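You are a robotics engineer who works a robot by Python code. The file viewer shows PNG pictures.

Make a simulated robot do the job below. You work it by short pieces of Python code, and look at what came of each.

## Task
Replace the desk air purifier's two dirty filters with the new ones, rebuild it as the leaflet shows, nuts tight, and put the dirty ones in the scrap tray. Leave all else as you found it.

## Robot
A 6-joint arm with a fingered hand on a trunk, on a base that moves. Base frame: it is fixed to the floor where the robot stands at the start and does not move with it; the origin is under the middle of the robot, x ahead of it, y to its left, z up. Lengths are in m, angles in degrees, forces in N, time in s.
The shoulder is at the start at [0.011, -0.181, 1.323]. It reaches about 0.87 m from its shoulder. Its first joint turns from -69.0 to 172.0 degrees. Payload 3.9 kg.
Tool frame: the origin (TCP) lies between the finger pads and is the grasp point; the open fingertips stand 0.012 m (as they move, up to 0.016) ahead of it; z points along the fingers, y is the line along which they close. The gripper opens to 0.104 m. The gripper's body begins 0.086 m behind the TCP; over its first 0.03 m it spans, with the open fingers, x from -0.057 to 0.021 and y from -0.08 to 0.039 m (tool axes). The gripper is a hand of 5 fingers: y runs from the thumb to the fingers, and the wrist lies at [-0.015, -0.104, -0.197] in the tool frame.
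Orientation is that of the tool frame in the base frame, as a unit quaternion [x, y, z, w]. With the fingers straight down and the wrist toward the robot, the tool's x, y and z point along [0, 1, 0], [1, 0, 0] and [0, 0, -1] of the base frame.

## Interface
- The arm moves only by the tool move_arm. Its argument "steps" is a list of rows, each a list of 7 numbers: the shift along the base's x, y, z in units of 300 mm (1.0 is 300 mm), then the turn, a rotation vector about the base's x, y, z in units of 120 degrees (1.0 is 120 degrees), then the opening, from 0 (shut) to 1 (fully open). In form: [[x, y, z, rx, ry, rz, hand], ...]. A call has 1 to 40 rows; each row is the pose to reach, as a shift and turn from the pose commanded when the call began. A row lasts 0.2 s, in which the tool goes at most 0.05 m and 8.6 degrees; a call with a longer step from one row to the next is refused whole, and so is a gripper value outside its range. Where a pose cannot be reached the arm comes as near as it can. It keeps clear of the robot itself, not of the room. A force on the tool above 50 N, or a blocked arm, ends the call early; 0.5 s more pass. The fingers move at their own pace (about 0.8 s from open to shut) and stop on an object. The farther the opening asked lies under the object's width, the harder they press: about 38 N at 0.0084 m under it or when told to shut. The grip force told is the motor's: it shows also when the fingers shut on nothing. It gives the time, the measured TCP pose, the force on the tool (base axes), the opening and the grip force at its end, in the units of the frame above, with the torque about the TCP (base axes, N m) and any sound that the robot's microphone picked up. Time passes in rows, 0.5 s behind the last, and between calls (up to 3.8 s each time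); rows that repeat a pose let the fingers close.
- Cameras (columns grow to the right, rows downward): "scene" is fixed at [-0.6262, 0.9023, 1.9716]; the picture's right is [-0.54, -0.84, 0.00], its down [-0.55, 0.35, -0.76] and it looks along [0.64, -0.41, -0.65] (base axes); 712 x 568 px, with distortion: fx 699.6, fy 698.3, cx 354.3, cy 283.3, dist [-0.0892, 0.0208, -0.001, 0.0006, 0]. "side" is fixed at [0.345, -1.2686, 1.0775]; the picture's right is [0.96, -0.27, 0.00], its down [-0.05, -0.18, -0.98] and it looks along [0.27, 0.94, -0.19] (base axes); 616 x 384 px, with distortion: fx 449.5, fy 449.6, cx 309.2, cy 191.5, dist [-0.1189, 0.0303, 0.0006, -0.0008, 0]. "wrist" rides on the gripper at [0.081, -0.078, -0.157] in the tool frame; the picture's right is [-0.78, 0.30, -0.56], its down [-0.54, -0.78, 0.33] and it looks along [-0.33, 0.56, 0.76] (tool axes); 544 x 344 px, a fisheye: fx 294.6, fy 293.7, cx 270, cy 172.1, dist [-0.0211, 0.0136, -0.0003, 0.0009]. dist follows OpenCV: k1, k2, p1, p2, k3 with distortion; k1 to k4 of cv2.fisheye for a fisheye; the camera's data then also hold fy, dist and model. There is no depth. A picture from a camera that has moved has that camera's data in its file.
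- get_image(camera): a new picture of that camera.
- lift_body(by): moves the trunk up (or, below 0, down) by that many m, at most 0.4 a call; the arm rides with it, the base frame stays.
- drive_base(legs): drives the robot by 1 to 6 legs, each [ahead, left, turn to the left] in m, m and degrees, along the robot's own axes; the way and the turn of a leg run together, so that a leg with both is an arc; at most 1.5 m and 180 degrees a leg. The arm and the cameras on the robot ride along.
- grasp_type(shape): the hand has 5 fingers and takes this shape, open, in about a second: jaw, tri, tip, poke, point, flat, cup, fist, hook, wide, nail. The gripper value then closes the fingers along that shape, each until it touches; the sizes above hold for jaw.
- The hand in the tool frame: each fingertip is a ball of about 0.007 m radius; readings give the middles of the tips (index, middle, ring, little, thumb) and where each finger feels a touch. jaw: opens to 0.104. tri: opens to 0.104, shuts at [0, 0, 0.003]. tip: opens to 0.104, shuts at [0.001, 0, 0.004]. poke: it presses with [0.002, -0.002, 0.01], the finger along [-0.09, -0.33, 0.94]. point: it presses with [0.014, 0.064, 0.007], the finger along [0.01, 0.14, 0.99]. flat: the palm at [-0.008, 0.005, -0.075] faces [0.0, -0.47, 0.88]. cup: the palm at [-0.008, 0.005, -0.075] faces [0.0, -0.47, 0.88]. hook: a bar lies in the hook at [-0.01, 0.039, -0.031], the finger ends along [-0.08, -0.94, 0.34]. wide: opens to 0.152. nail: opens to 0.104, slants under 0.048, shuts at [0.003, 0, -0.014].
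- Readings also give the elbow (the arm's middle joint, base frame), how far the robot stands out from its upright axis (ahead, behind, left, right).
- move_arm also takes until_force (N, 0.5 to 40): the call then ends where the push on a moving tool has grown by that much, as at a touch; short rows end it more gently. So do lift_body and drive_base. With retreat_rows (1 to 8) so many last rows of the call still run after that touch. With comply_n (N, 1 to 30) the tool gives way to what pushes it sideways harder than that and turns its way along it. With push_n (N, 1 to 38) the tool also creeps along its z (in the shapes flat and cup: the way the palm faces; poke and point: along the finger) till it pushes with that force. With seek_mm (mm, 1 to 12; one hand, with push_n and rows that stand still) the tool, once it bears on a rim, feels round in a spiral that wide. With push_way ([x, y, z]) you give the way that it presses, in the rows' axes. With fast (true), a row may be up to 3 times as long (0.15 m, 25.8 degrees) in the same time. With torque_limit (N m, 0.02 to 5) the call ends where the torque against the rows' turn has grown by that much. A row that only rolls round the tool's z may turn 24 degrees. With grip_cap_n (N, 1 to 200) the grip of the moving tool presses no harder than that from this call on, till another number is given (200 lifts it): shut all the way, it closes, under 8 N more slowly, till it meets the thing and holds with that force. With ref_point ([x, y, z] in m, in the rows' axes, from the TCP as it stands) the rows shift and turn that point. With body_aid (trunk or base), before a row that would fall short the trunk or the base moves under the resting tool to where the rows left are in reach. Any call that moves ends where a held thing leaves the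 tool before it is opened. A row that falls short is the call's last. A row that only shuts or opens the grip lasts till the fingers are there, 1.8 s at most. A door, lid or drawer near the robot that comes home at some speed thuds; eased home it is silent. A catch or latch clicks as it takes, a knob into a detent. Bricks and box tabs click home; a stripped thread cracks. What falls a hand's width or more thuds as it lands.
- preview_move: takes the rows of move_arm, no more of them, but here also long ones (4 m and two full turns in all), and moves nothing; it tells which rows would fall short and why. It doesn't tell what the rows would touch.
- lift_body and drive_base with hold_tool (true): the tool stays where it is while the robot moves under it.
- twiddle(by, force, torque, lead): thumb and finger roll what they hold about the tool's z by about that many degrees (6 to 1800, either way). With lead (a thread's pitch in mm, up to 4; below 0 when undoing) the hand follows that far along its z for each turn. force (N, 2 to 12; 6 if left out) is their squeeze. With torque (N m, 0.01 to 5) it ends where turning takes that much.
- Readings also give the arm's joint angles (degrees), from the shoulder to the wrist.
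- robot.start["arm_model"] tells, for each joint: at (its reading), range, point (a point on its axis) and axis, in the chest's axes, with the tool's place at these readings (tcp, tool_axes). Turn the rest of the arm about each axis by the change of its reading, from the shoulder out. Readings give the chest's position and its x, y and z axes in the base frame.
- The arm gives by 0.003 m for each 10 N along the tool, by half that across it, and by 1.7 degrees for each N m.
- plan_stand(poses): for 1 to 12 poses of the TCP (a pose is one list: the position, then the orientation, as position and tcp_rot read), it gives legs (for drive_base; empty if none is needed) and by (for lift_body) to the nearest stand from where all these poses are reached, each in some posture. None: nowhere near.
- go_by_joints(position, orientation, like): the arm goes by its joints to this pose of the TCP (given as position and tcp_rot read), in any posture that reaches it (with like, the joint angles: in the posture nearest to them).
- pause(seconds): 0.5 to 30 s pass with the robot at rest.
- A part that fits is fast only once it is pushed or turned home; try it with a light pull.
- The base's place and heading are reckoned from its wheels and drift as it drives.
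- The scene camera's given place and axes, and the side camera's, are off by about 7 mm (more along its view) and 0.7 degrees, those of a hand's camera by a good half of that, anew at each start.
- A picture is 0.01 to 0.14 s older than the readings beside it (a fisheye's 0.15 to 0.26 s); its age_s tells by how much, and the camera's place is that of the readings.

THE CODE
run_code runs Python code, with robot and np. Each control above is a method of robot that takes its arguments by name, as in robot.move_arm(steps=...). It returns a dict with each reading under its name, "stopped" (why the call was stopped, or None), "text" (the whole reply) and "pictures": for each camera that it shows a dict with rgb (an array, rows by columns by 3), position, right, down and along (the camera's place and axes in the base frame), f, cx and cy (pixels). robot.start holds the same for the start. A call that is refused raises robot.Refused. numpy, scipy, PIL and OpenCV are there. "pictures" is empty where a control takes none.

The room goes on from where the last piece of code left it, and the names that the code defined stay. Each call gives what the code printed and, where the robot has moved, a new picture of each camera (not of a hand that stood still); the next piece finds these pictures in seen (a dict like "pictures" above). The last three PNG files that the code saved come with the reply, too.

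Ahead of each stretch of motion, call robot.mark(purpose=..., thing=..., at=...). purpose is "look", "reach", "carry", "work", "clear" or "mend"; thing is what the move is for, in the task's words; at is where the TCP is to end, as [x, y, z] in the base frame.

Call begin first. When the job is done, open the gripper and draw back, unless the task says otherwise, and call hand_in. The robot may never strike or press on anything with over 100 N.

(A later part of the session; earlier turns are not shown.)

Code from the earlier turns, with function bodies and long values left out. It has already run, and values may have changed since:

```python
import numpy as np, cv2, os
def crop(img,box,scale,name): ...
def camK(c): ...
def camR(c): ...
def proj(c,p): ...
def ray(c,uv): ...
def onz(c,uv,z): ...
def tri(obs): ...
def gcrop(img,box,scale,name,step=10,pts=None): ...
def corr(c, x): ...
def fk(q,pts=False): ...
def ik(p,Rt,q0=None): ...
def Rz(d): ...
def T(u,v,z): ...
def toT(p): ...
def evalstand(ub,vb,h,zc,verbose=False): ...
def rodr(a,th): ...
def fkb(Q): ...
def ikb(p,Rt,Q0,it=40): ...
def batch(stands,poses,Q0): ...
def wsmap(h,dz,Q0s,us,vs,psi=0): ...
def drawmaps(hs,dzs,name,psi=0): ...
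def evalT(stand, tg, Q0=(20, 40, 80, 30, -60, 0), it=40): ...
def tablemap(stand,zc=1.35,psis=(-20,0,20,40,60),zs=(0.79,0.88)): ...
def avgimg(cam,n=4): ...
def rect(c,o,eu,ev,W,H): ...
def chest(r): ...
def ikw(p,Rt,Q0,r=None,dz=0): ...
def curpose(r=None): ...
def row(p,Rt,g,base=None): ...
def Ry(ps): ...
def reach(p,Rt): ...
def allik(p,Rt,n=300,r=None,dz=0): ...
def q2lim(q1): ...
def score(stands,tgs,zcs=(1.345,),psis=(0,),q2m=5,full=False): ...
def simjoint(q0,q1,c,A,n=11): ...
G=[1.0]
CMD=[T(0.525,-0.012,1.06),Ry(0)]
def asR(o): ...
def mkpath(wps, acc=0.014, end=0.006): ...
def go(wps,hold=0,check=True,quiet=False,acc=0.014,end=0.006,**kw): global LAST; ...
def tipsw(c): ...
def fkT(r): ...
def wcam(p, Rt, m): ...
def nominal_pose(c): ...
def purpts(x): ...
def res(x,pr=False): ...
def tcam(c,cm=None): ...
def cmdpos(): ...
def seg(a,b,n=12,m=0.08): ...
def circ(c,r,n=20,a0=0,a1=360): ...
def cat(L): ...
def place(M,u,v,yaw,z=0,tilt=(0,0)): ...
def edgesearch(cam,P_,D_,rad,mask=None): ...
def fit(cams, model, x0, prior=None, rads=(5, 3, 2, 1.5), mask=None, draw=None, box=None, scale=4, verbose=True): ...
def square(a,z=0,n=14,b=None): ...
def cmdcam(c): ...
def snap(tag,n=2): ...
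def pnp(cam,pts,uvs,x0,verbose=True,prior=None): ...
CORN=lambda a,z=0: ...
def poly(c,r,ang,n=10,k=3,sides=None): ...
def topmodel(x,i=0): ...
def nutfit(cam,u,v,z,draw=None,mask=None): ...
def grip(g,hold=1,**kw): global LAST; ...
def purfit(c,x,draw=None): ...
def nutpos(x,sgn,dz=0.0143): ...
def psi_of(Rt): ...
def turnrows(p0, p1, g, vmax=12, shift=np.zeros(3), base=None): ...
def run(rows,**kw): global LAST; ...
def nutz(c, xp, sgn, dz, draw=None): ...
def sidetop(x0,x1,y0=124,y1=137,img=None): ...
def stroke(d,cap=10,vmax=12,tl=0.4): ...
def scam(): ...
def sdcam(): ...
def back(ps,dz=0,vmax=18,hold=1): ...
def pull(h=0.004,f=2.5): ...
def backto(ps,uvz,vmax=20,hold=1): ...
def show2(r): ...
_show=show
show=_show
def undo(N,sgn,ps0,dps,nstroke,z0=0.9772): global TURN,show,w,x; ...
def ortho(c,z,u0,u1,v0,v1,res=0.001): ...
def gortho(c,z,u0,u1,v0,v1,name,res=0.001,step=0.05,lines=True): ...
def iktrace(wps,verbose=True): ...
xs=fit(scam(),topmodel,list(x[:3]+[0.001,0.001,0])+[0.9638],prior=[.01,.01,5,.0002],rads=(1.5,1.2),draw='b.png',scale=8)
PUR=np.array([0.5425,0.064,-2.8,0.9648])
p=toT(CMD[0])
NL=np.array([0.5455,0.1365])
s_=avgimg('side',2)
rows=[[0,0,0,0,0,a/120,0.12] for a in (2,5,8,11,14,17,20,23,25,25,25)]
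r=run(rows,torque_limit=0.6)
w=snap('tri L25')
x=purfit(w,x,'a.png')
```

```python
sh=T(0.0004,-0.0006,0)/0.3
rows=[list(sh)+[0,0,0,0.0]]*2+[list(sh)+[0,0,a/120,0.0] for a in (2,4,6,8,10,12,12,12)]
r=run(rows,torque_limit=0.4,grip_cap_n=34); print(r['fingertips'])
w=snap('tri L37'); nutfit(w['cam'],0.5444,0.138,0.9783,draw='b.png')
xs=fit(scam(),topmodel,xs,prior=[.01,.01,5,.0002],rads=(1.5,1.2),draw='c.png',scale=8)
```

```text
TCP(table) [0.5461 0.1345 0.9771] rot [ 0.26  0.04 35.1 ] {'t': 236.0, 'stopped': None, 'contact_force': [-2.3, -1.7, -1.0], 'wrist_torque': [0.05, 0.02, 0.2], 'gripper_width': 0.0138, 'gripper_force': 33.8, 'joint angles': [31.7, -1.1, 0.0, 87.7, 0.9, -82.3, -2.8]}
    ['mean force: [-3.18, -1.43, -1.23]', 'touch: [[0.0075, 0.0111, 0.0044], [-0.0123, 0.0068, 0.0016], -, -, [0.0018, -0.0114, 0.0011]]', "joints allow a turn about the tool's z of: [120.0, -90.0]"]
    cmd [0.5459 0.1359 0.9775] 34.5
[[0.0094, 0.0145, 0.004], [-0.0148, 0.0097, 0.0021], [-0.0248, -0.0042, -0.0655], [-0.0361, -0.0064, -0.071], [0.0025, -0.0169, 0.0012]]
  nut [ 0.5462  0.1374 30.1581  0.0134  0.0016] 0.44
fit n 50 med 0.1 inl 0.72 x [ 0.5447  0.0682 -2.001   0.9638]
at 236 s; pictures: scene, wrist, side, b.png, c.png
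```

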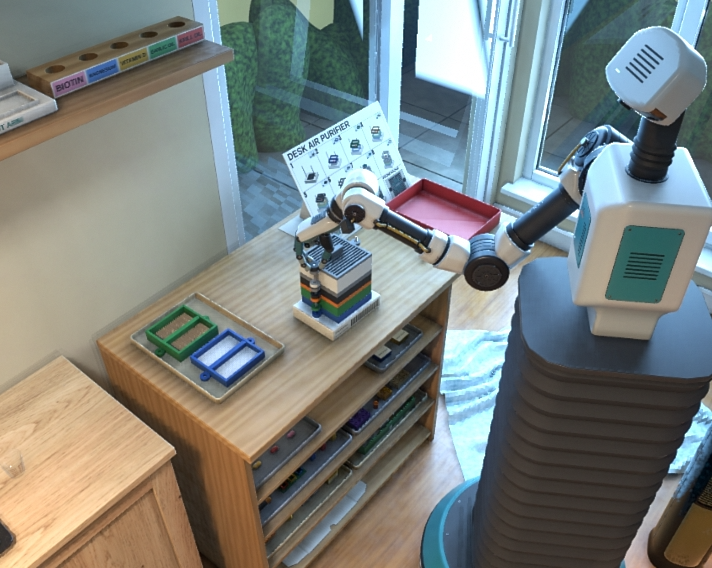

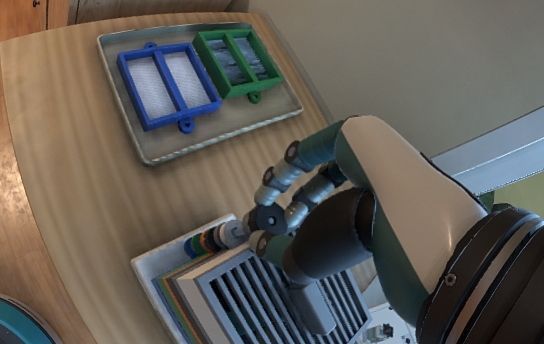

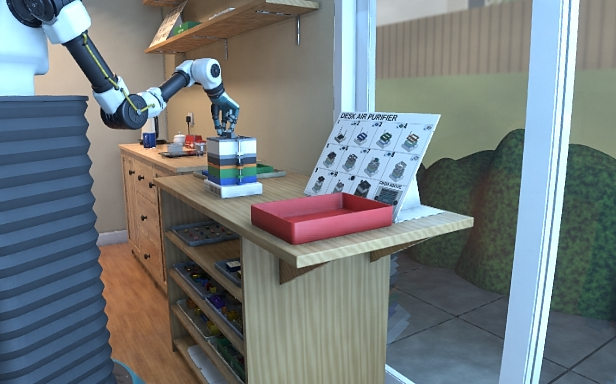

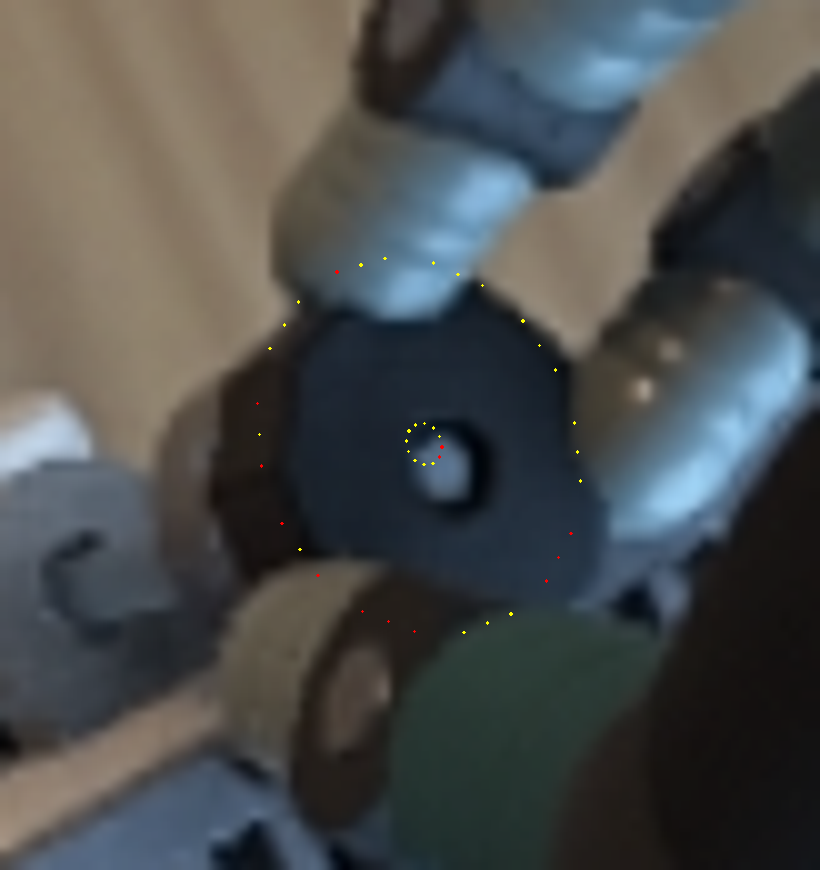

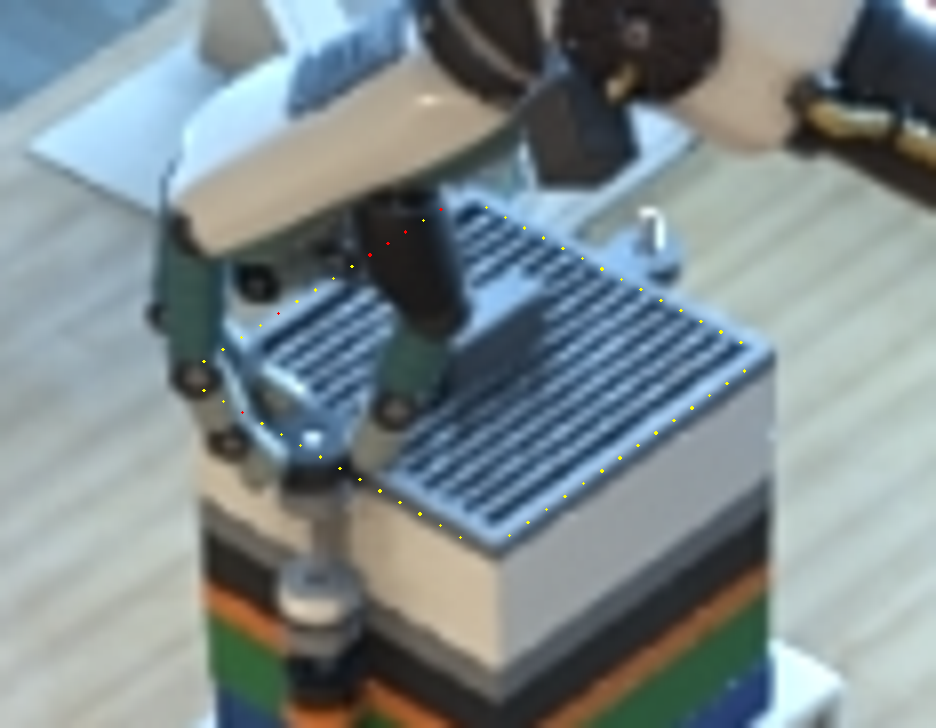

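```python
def nutat(c,uv,z,draw=None):
    p=toT(onz(c['cam'],uv,z)[0]); return nutfit(c['cam'],p[0],p[1],z,draw=draw)
nutat(w,(273.3,222.0),0.9783)
rows=[[0,0,0,0,0,a/120,0.0] for a in (2,5,8,11,14,17,20,22,22,22)]
r=run(rows,torque_limit=0.75); print(r['fingertips'])
w=snap('tri L59'); gcrop(w['rgb'],(220,170,320,270),9,'b.png')
xs=fit(scam(),topmodel,xs,prior=[.01,.01,5,.0002],rads=(1.5,1.2),draw='c.png',scale=8)
```

```text
nut [ 0.5477  0.135  34.4136  0.014   0.003 ] 0.34
TCP(table) [0.5469 0.1341 0.9764] rot [-0.03 -0.17 56.07] {'t': 238.1, 'stopped': None, 'contact_force': [0.0, -3.5, -0.6], 'wrist_torque': [0.07, -0.01, -0.17], 'gripper_width': 0.0137, 'gripper_force': 33.9, 'joint angles': [33.8, 4.5, 0.0, 86.2, 18.8, -85.5, -21.5]}
    ['mean force: [1.39, -4.31, 0.18]', 'touch: [[0.0071, 0.0135, 0.0045], [-0.01, 0.0056, 0.0053], -, -, [0.0049, -0.0112, 0.0018]]', "joints allow a turn about the tool's z of: [140.0, -70.0]"]
    cmd [0.5459 0.1359 0.9775] 56.5
[[0.0086, 0.0162, 0.0045], [-0.0139, 0.008, 0.0009], [-0.0248, -0.0042, -0.0655], [-0.0361, -0.0064, -0.071], [0.007, -0.0159, 0.0019]]
fit n 52 med 0.13 inl 0.71 x [ 0.5447  0.0683 -2.0123  0.9638]
at 238 s; pictures: scene, wrist, side, b.png, c.png
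```

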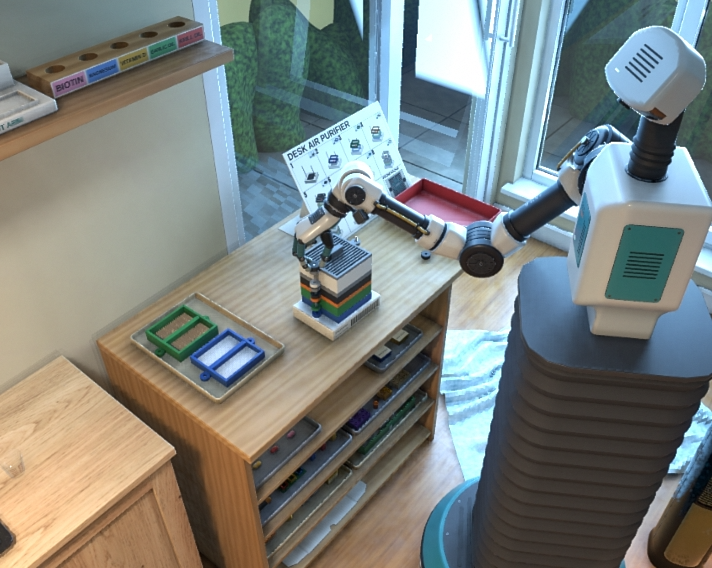

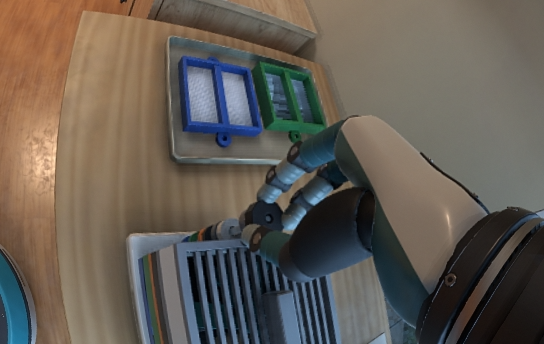

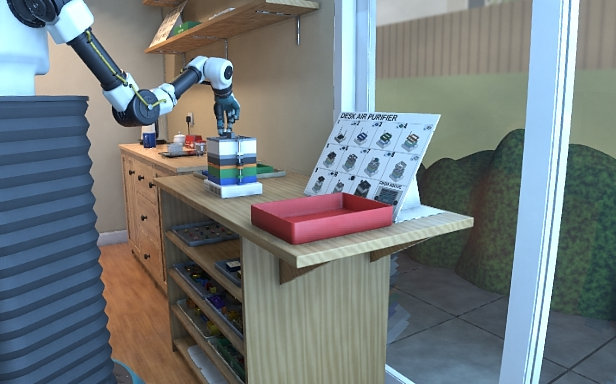

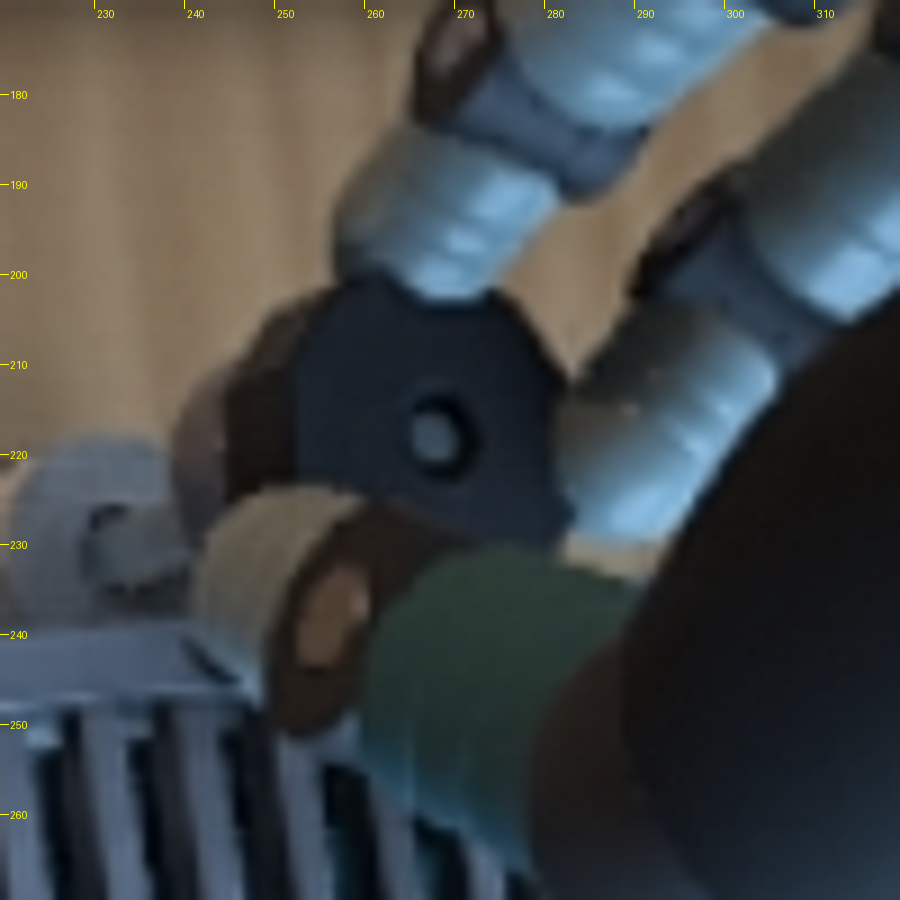

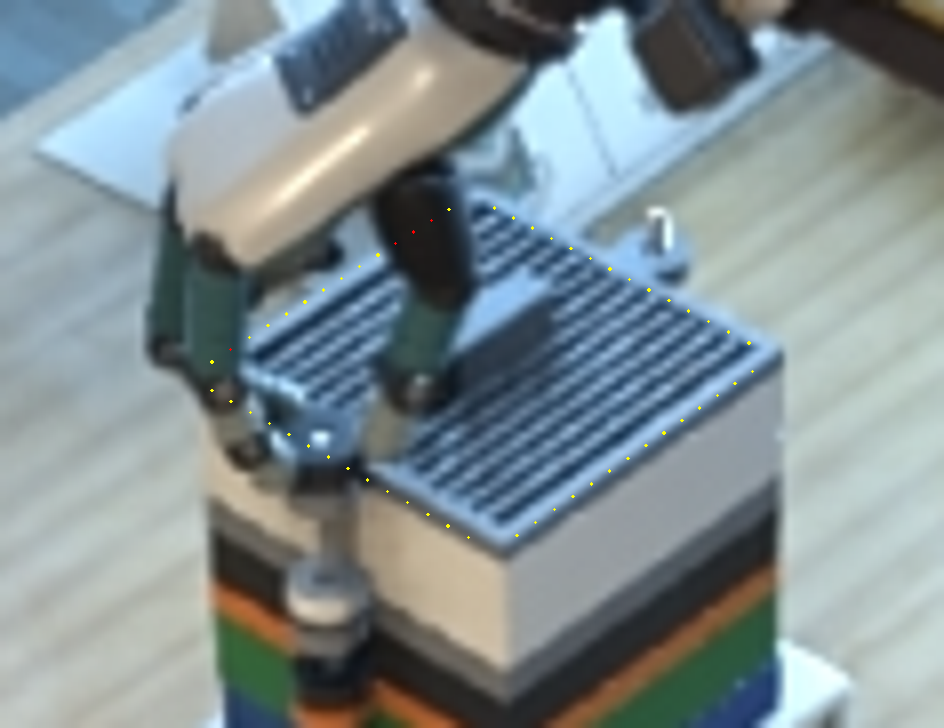

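```python
nutat(w,(268.7,218.0),0.9783,'a.png')
sh=T(0.0,-0.001,0)/0.3
rows=[list(sh*min(1,a/8))+[0,0,a/120,0.0] for a in (2,5,8,11,14,17,20,20,20)]
r=run(rows,torque_limit=0.4); print(r['fingertips'])
w=snap('tri L76'); gcrop(w['rgb'],(220,170,320,270),9,'b.png')
xs=fit(scam(),topmodel,xs,prior=[.01,.01,5,.0002],rads=(1.5,1.2))
```

```text
nut [ 0.5447  0.1373 14.0591  0.0142  0.0018] 0.31
TCP(table) [0.5483 0.1364 0.9779] rot [ 0.02 -0.45 76.87] {'t': 240.4, 'stopped': None, 'contact_force': [1.5, 3.3, -0.8], 'wrist_torque': [0.08, 0.1, 0.02], 'gripper_width': 0.0135, 'gripper_force': 34.0, 'joint angles': [38.2, 8.7, 0.0, 80.1, 33.8, -90.3, -40.2]}
    ['mean force: [-2.49, 2.72, -0.13]', 'touch: [[0.0095, 0.0069, 0.0018], [-0.0091, 0.0129, 0.0041], -, -, [-0.0049, -0.0096, 0.001]]', "joints allow a turn about the tool's z of: [160.0, -50.0]"]
    cmd [0.5459 0.1349 0.9775] 76.5
[[0.0142, 0.0092, 0.0021], [-0.011, 0.017, 0.0044], [-0.0248, -0.0042, -0.0655], [-0.0361, -0.0064, -0.071], [-0.006, -0.0154, 0.0013]]
fit n 51 med 0.15 inl 0.65 x [ 0.546   0.0707 -3.6456  0.9638]
at 241 s; pictures: scene, wrist, side, a.png, b.png
```

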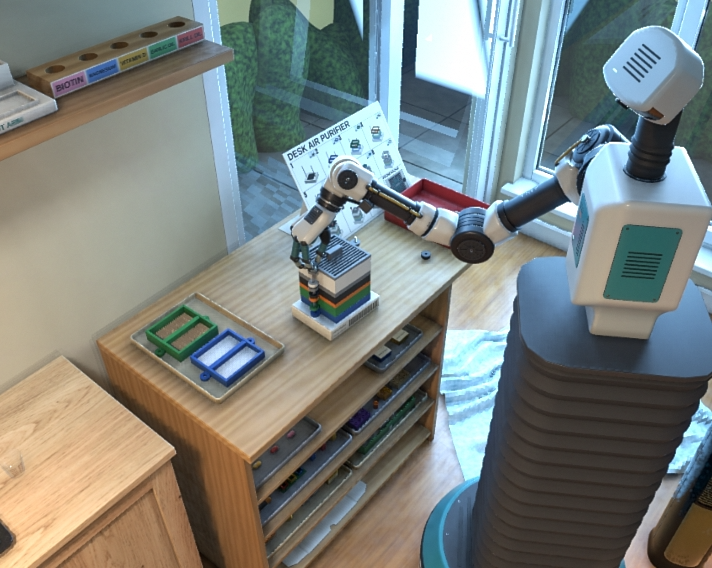

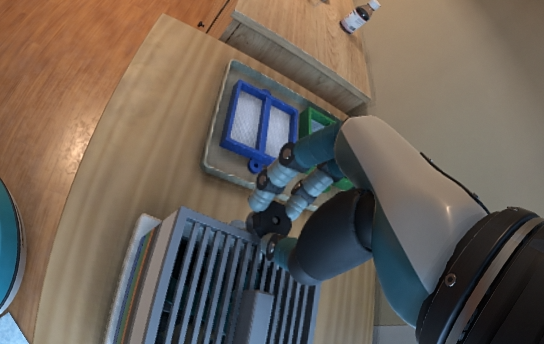

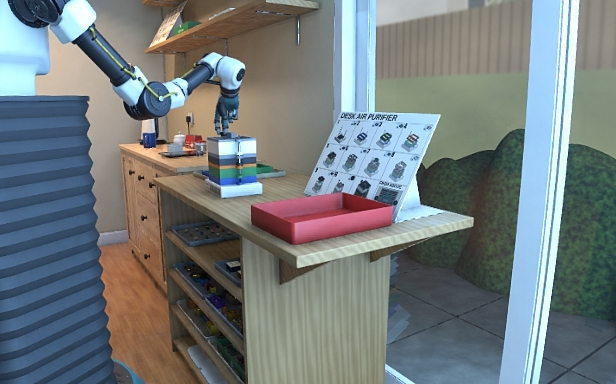

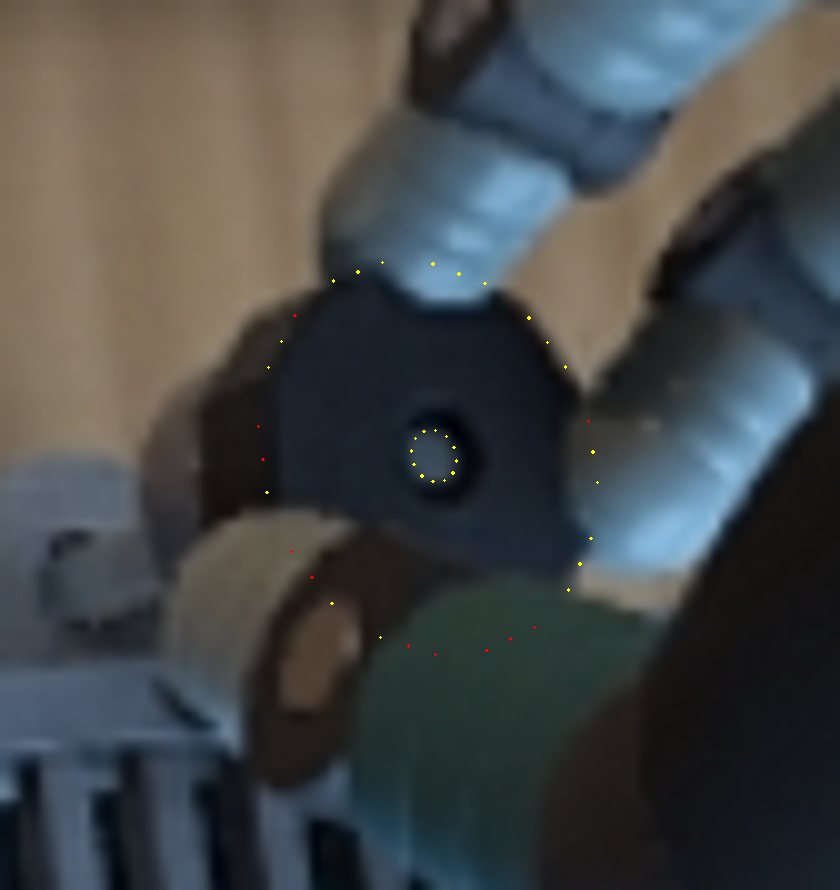

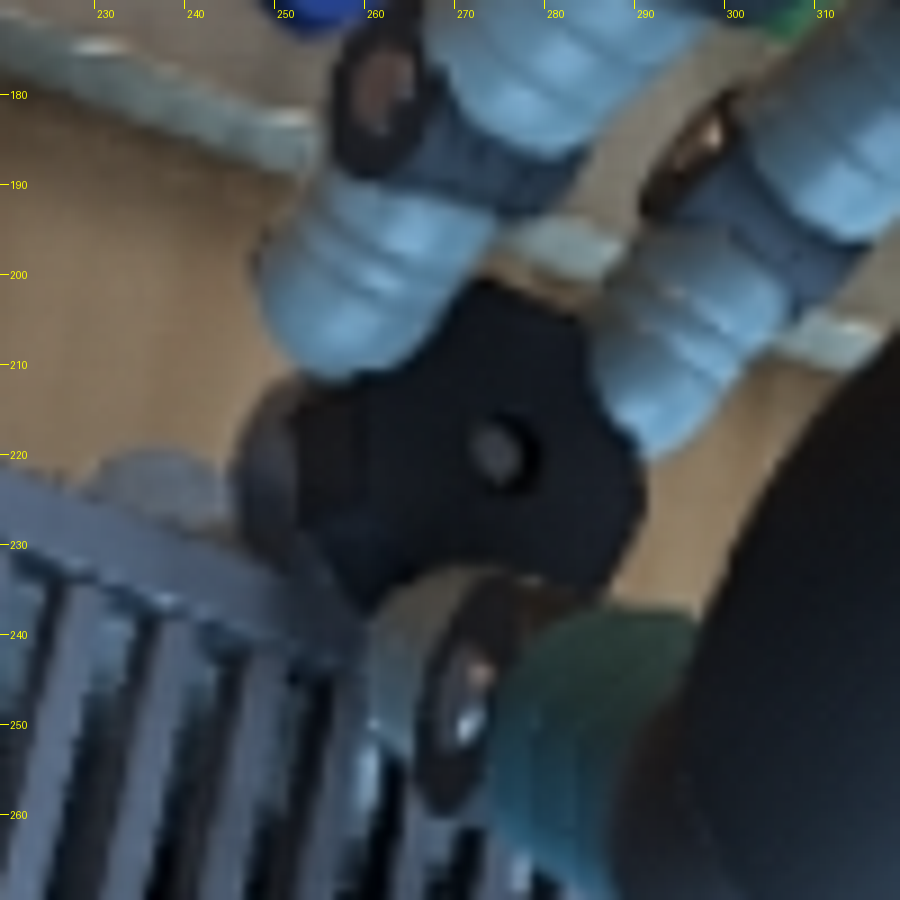

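```python
nn=nutat(w,(275.5,220.0),0.9785)
GO=0.45
def backto(ps,uvz,vmax=20,hold=2):
    sh=T(*uvz)-CMD[0]; d=ps-psi_of(CMD[1])
    rows=[[0,0,0,0,0,0,GO],list(sh/0.3)+[0,0,0,GO]]+turnrows(0,d,GO,vmax,sh)
    return run(rows+[rows[-1]]*hold)
def stroke(d,cap=9,vmax=12,tl=0.4,g=0.1):
    return run([[0,0,0,0,0,0,g]]*2+turnrows(0,d,g,vmax),grip_cap_n=cap,torque_limit=tl)
NL=nn[:2]
r=backto(-10,(*NL,0.978)); print(r['fingertips'])
w=snap('L-10'); x=purfit(w,[0.5435,0.066,-4.2,0.9648],'a.png'); print(nutpos(x,1)); nn=nutfit(w['cam'],*nutpos(x,1,0.0142),draw='b.png')
```

```text
nut [ 0.5499  0.1359 31.9914  0.0143  0.0019] 0.28
TCP(table) [0.5505 0.1347 0.9782] rot [ 0.09  0.07 -9.73] {'t': 244.5, 'stopped': None, 'contact_force': [-0.3, 0.6, -0.4], 'wrist_torque': [0.02, 0.04, 0.01], 'gripper_width': 0.0479, 'gripper_force': 0.1, 'joint angles': [35.0, -10.3, 0.0, 75.8, -34.1, -83.2, 41.1]}
    ['mean force: [-0.07, -0.29, -0.21]', "joints allow a turn about the tool's z of: [70.0, -130.0]"]
    cmd [0.5499 0.1359 0.978 ] -10.0
[[0.0089, 0.0302, 0.0028], [-0.0096, 0.0297, 0.0038], [-0.0246, -0.0062, -0.0558], [-0.0361, -0.0081, -0.062], [0.0002, -0.0317, 0.0017]]
fit n 38 med 0.22 inl 0.82 x [ 0.543   0.0679 -4.0635  0.9665]
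[0.5482 0.1404 0.9808]
  nut [0.5488 0.1395 7.1463 0.0136 0.0012] 0.31
at 244 s; pictures: scene, wrist, side, a.png, b.png
```

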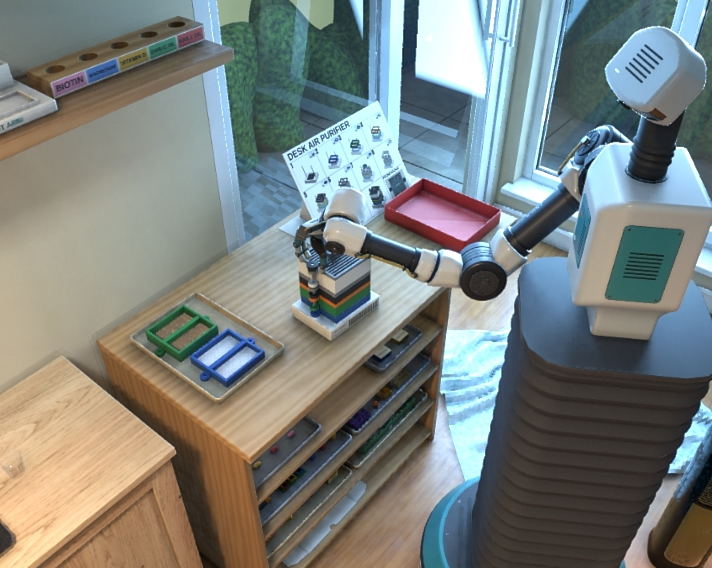

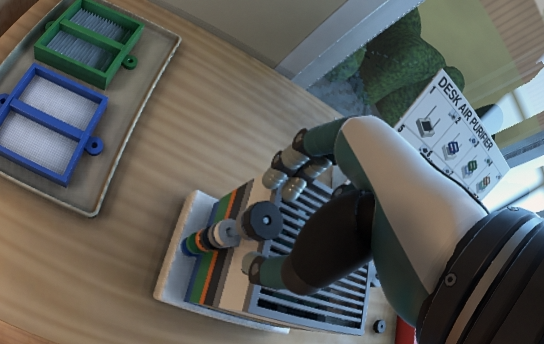

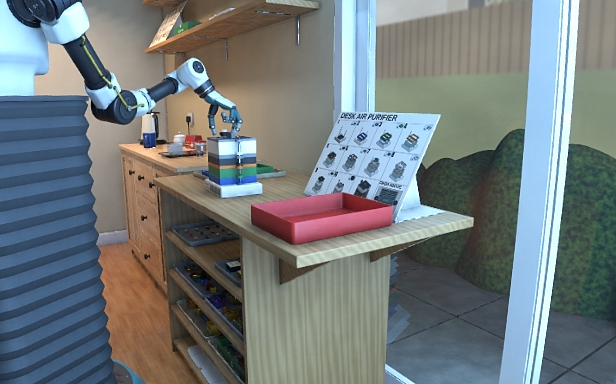

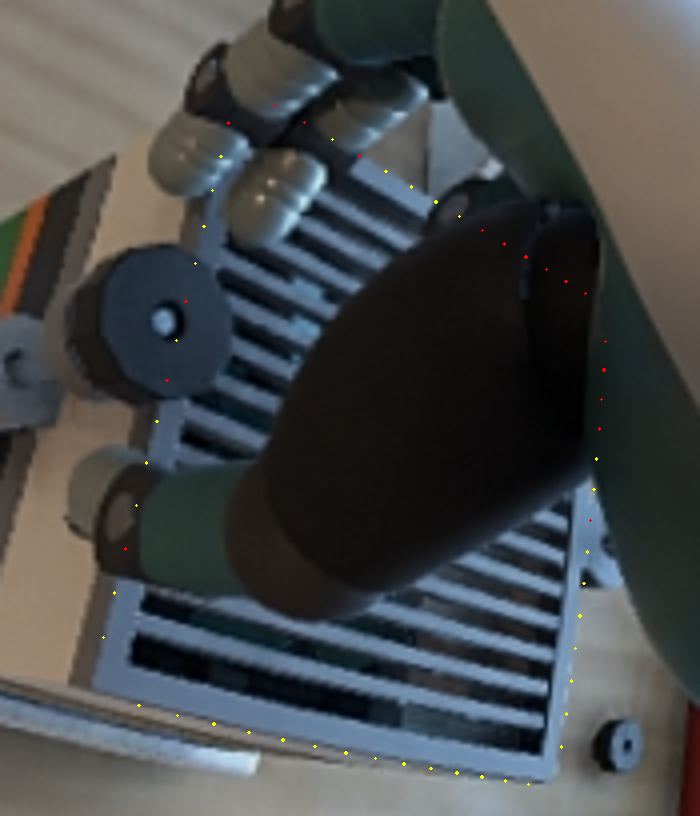

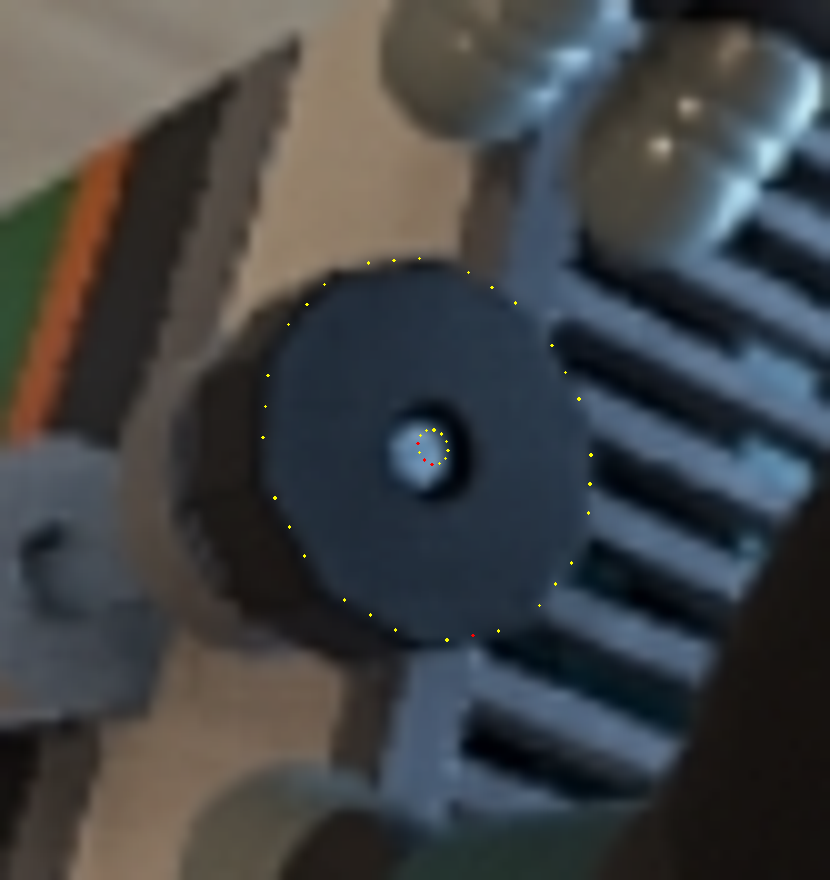

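```python
NL=np.array([0.5495,0.1388]); PUR=np.array([0.544,0.0668,-4.1,0.965]); TURN=85
def stroke(d,cap=9,vmax=12,tl=0.4,g=0.1,to=None):
    sh=np.zeros(3) if to is None else T(*to)-CMD[0]
    return run([list(sh/0.3)+[0,0,0,GO]]*(to is not None)+[list(sh/0.3)+[0,0,0,g]]*2+turnrows(0,d,g,vmax,sh),grip_cap_n=cap,torque_limit=tl)
def undoL(n,first=False):
    global TURN,show,x,w,xs
    show=lambda r:None
    try:
        for k in range(n):
            z=0.9775+0.001*TURN/360
            if not(first and k==0):
                r=backto(-10,(*NL,z),hold=1)
                w=snap('s'); nn=nutfit(w['cam'],*NL,z+0.001,draw='b.png')
                xs=fit(scam(),topmodel,xs,prior=[.01,.01,5,.0002],rads=(1.5,1.2))
                if np.linalg.norm(nn[:2]-NL)>0.0035: print('off'); return None
            r=stroke(118,vmax=14,to=(*NL,z) if first and k==0 else None); TURN+=118; show2(r); print(TURN,r['fingertips'][0],r['fingertips'][4])
            if r['stopped']: return None
    finally: show=_show
    return True
undoL(3,True)
```

```text
cmd [0.5495 0.1388 0.9777] 108.0
  t 248.0 None F [0.0, 0.5, 0.6] T [0.0, -0.01, -0.01] w 0.0218 8.9 [0.549  0.1383 0.9776]
203 [0.0083, 0.0155, 0.0041] [0.0001, -0.019, 0.0024]
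    cmd [0.5495 0.1388 0.9781] -10.0
  nut [ 0.5486  0.1388 18.5448  0.0136  0.0032] 0.29
fit n 42 med 0.25 inl 0.67 x [ 0.5459  0.0731 -3.6786  0.9638]
    cmd [0.5495 0.1388 0.9781] 108.0
  t 255.3 None F [-0.5, 0.4, 2.4] T [0.0, -0.02, -0.02] w 0.0193 9.0 [0.5502 0.1379 0.9772]
321 [0.0084, 0.0153, 0.0035] [0.0, -0.0196, 0.0025]
    cmd [0.5495 0.1388 0.9784] -10.0
  nut [ 0.5499  0.1382 27.1824  0.0137  0.0033] 0.23
fit n 41 med 0.19 inl 0.63 x [ 0.5459  0.0732 -3.5766  0.9638]
    cmd [0.5495 0.1388 0.9784] 108.0
  t 262.4 None F [-1.4, -0.4, 0.5] T [0.02, 0.04, -0.05] w 0.0187 6.4 [0.5493 0.1387 0.9785]
439 [0.0088, 0.0151, 0.0039] [0.001, -0.0189, 0.0032]
at 262 s; pictures: scene, wrist, side, b.png
```

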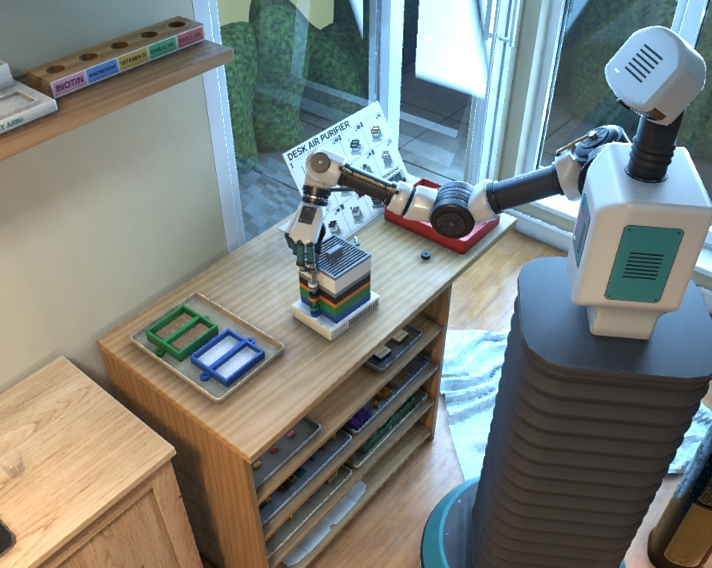

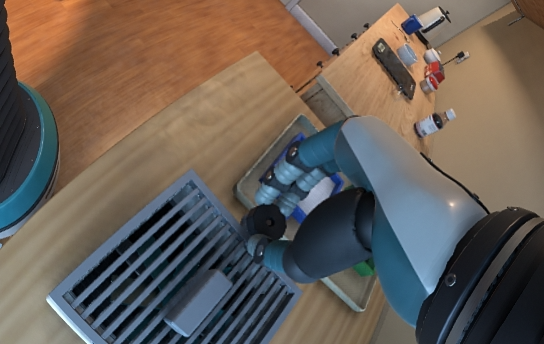

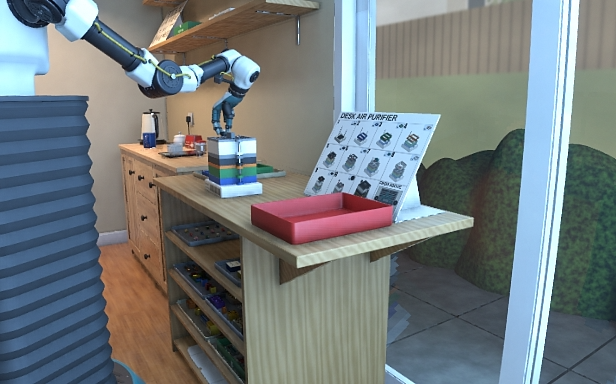

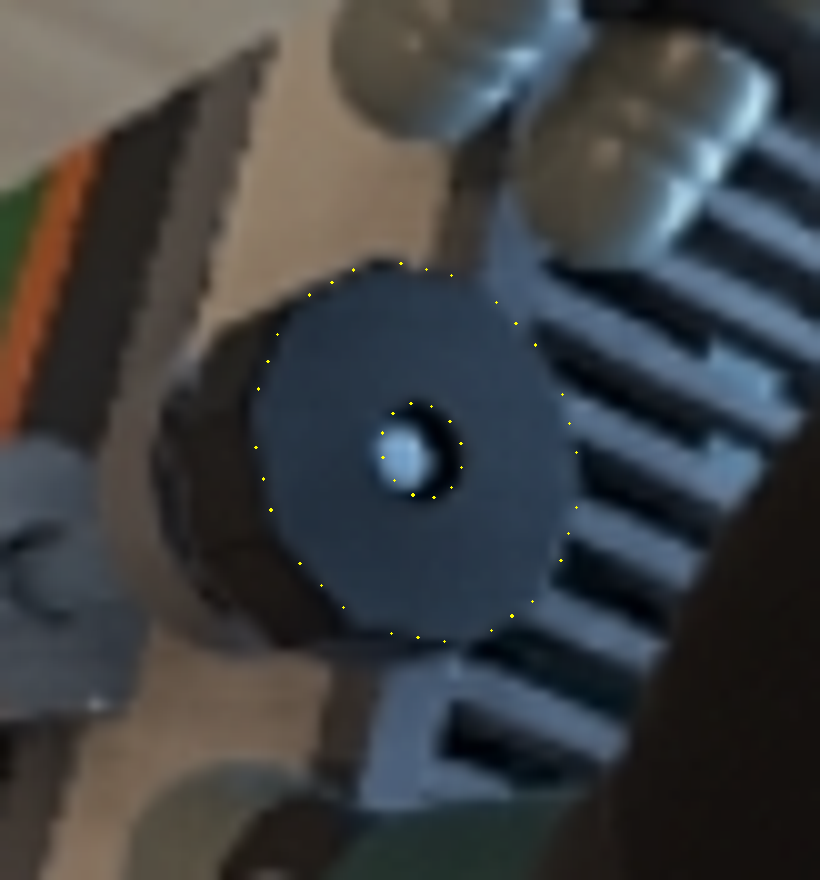

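```python
ok=undoL(9)
if ok:
    r,p0=pull(); print('free',r['stopped'] is None)
```

```text
cmd [0.5495 0.1388 0.9787] -10.0
  nut [ 0.5491  0.1382 11.9066  0.014   0.0033] 0.28
fit n 41 med 0.17 inl 0.76 x [ 0.546   0.0731 -3.3086  0.9638]
    cmd [0.5495 0.1388 0.9787] 108.0
  t 269.5 None F [1.6, 1.2, 0.6] T [0.04, 0.0, -0.04] w 0.019 9.6 [0.5498 0.1383 0.9799]
557 [0.0089, 0.0155, 0.0036] [0.0004, -0.0202, 0.0029]
    cmd [0.5495 0.1388 0.979 ] -10.0
  nut [ 0.5477  0.139  10.7627  0.0138  0.0033] 0.28
fit n 44 med 0.26 inl 0.73 x [ 0.5461  0.0748 -3.4154  0.9638]
    cmd [0.5495 0.1388 0.979 ] 108.0
  t 276.6 None F [-0.8, -1.5, 1.2] T [0.02, 0.04, -0.05] w 0.0201 9.1 [0.5482 0.1384 0.9793]
675 [0.0084, 0.015, 0.0046] [0.0006, -0.0192, 0.0024]
    cmd [0.5495 0.1388 0.9794] -10.0
  nut [0.5495 0.1389 3.9876 0.0136 0.0033] 0.31
fit n 44 med 0.15 inl 0.68 x [ 0.5461  0.076  -3.446   0.9638]
    cmd [0.5495 0.1388 0.9794] 108.0
  t 283.7 None F [1.9, -2.9, 0.1] T [-0.03, -0.03, -0.03] w 0.0228 7.0 [0.5501 0.1375 0.9798]
793 [0.009, 0.017, 0.0041] [-0.0008, -0.0191, 0.0033]
    cmd [0.5495 0.1388 0.9797] -10.0
  nut [0.5488 0.1391 4.7406 0.0136 0.0033] 0.25
fit n 44 med 0.3 inl 0.61 x [ 0.5461  0.0761 -3.781   0.9638]
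    cmd [0.5495 0.1388 0.9797] 108.0
  t 290.7 None F [2.1, 0.6, 1.4] T [0.04, -0.02, -0.02] w 0.0206 9.3 [0.5484 0.138  0.9806]
911 [0.0087, 0.0164, 0.0039] [0.0003, -0.0192, 0.0029]
    cmd [0.5495 0.1388 0.98  ] -10.0
  nut [ 0.5498  0.138  16.9471  0.0136  0.0033] 0.27
fit n 44 med 0.25 inl 0.64 x [ 0.5462  0.0765 -3.5304  0.9638]
    cmd [0.5495 0.1388 0.98  ] 108.0
  t 297.5 None F [-0.6, -1.2, -0.7] T [0.02, 0.02, -0.01] w 0.022 8.6 [0.5509 0.1382 0.98  ]
1029 [0.0082, 0.0174, 0.004] [-0.0005, -0.0188, 0.0028]
    cmd [0.5495 0.1388 0.9804] -10.0
  nut [ 0.5488  0.139  22.248   0.0136  0.0033] 0.27
fit n 46 med 0.33 inl 0.74 x [ 0.5461  0.0745 -3.4835  0.9638]
    cmd [0.5495 0.1388 0.9804] 108.0
  t 304.5 None F [2.7, -1.8, 3.0] T [0.01, -0.01, -0.04] w 0.0211 8.7 [0.5489 0.1382 0.9813]
1147 [0.0083, 0.0166, 0.003] [0.0007, -0.0173, 0.0037]
    cmd [0.5495 0.1388 0.9807] -10.0
  nut [ 0.5492  0.1386 25.2557  0.0136  0.0033] 0.25
fit n 45 med 0.27 inl 0.78 x [ 0.5461  0.0741 -3.1691  0.9638]
    cmd [0.5495 0.1388 0.9807] 108.0
  t 311.5 None F [0.3, 0.8, 1.9] T [0.01, -0.01, -0.04] w 0.0178 8.8 [0.5485 0.1382 0.9814]
1265 [0.0089, 0.0147, 0.0049] [-0.001, -0.02, 0.003]
    cmd [0.5495 0.1388 0.981 ] -10.0
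  nut [0.5483 0.1393 0.3804 0.0137 0.0032] 0.24
fit n 45 med 0.16 inl 0.78 x [ 0.5461  0.0735 -3.029   0.9637]
    cmd [0.5495 0.1388 0.981 ] 108.0
  t 318.6 None F [0.1, -0.1, 0.3] T [0.03, -0.01, -0.01] w 0.0206 9.3 [0.5505 0.1378 0.9809]
1383 [0.0085, 0.0159, 0.0035] [0.0001, -0.0186, 0.0038]
    cmd [0.5495 0.1388 0.9813] -10.0
  nut [0.549  0.1387 8.0408 0.0137 0.0033] 0.24
fit n 45 med 0.17 inl 0.8 x [ 0.5461  0.0732 -3.1628  0.9637]
    cmd [0.5495 0.1388 0.9813] 108.0
  t 325.9 None F [-0.1, -0.1, -1.2] T [-0.02, -0.03, -0.02] w 0.0187 9.6 [0.5491 0.1377 0.9817]
1501 [0.0086, 0.0149, 0.0044] [0.0011, -0.0189, 0.0032]
TCP(table) [0.5492 0.1377 0.9817] rot [ -0.08   0.11 108.4 ] {'t': 327.2, 'stopped': "stopped in row 4: the force on the tool changed by as much as was asked; the commanded pose now lies on the row's line, as far along as the tool got", 'contact_force': [-1.9, -0.2, 0.1], 'wrist_torque': [0.0, 0.01, -0.03], 'gripper_width': 0.0198, 'gripper_force': 8.8, 'joint angles': [51.8, 9.6, 0.0, 57.6, 43.4, -100.8, -71.9]}
    ['touch: [[0.0075, 0.0106, 0.0042], [-0.0077, 0.0115, 0.0035], -, -, [-0.0008, -0.0146, 0.0018]]', "joints allow a turn about the tool's z of: [190.0, -20.0]", "stopped in row 4: the force on the tool changed by as much as was asked; the commanded pose now lies on the row's line, as far along as the tool got"]
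    cmd [0.5496 0.1385 0.982 ] 108.0
free False
at 327 s; pictures: scene, wrist, side, b.png
```

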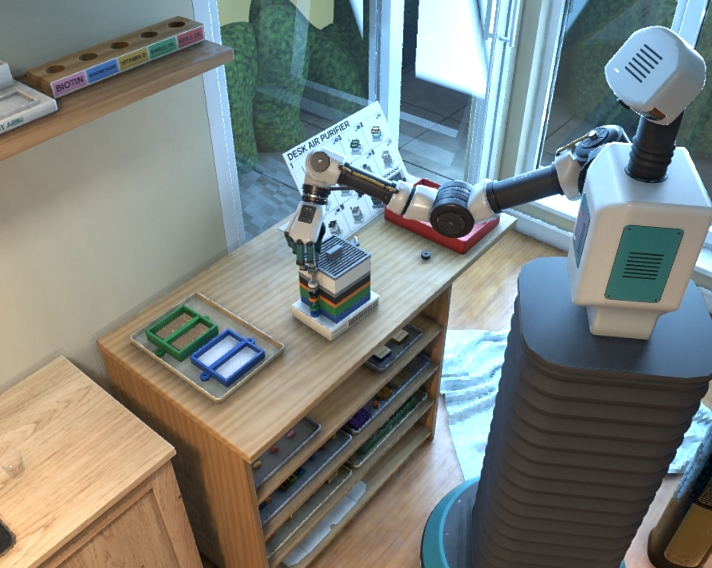

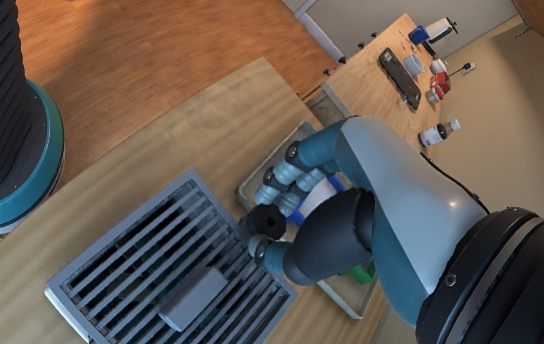

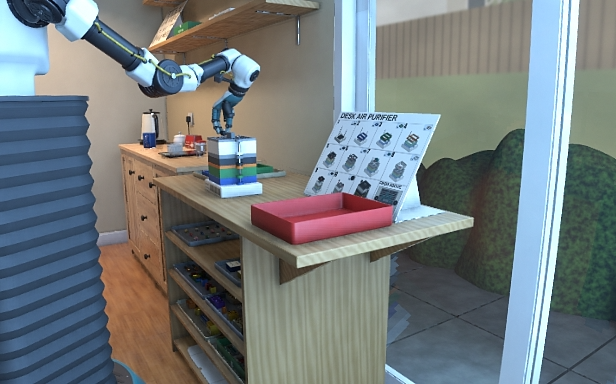

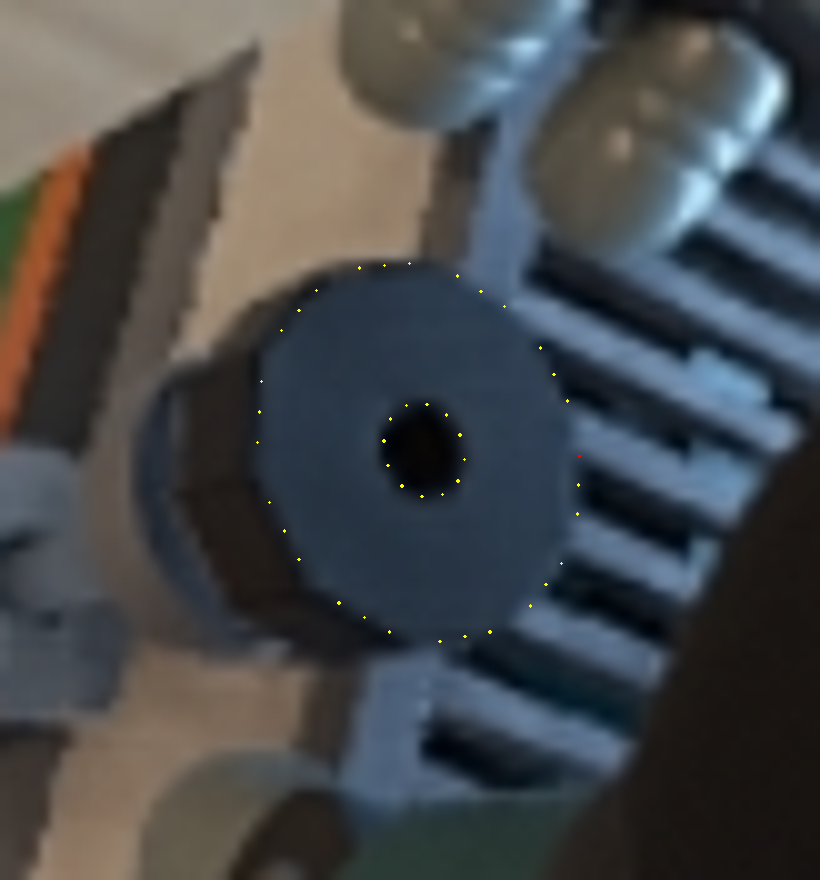

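```python
for j in range(4):
    ok=undoL(1)
    if not ok: break
    r,p0=pull(); fr=r['stopped'] is None; print('free',fr)
    if fr: break
w=snap('nutL held'); gcrop(w['rgb'],(220,170,320,270),9,'b.png')
```

```text
cmd [0.5495 0.1388 0.9817] -10.0
  nut [ 0.549   0.1389 18.3811  0.0137  0.0033] 0.25
fit n 42 med 0.11 inl 0.79 x [ 0.5461  0.073  -3.2975  0.9637]
    cmd [0.5495 0.1388 0.9817] 108.0
  t 334.4 None F [-0.2, 0.0, -0.4] T [0.02, -0.01, 0.0] w 0.0199 8.9 [0.5496 0.1375 0.9814]
1619 [0.0074, 0.0164, 0.0036] [-0.0004, -0.0192, 0.003]
TCP(table) [0.5494 0.1377 0.9845] rot [ -0.19   0.03 108.15] {'t': 335.6, 'stopped': None, 'contact_force': [-0.7, 0.3, -0.5], 'wrist_torque': [-0.01, 0.02, 0.01], 'gripper_width': 0.0199, 'gripper_force': 9.1, 'joint angles': [51.7, 9.7, 0.0, 58.5, 43.5, -101.2, -71.3]}
    ['touch: [[0.0069, 0.0116, 0.0035], [-0.0059, 0.0122, 0.0035], -, -, [0.001, -0.0139, 0.0027]]', "joints allow a turn about the tool's z of: [190.0, -20.0]"]
    cmd [0.5495 0.1388 0.9857] 108.0
free True
at 336 s; pictures: scene, wrist, side, b.png
```

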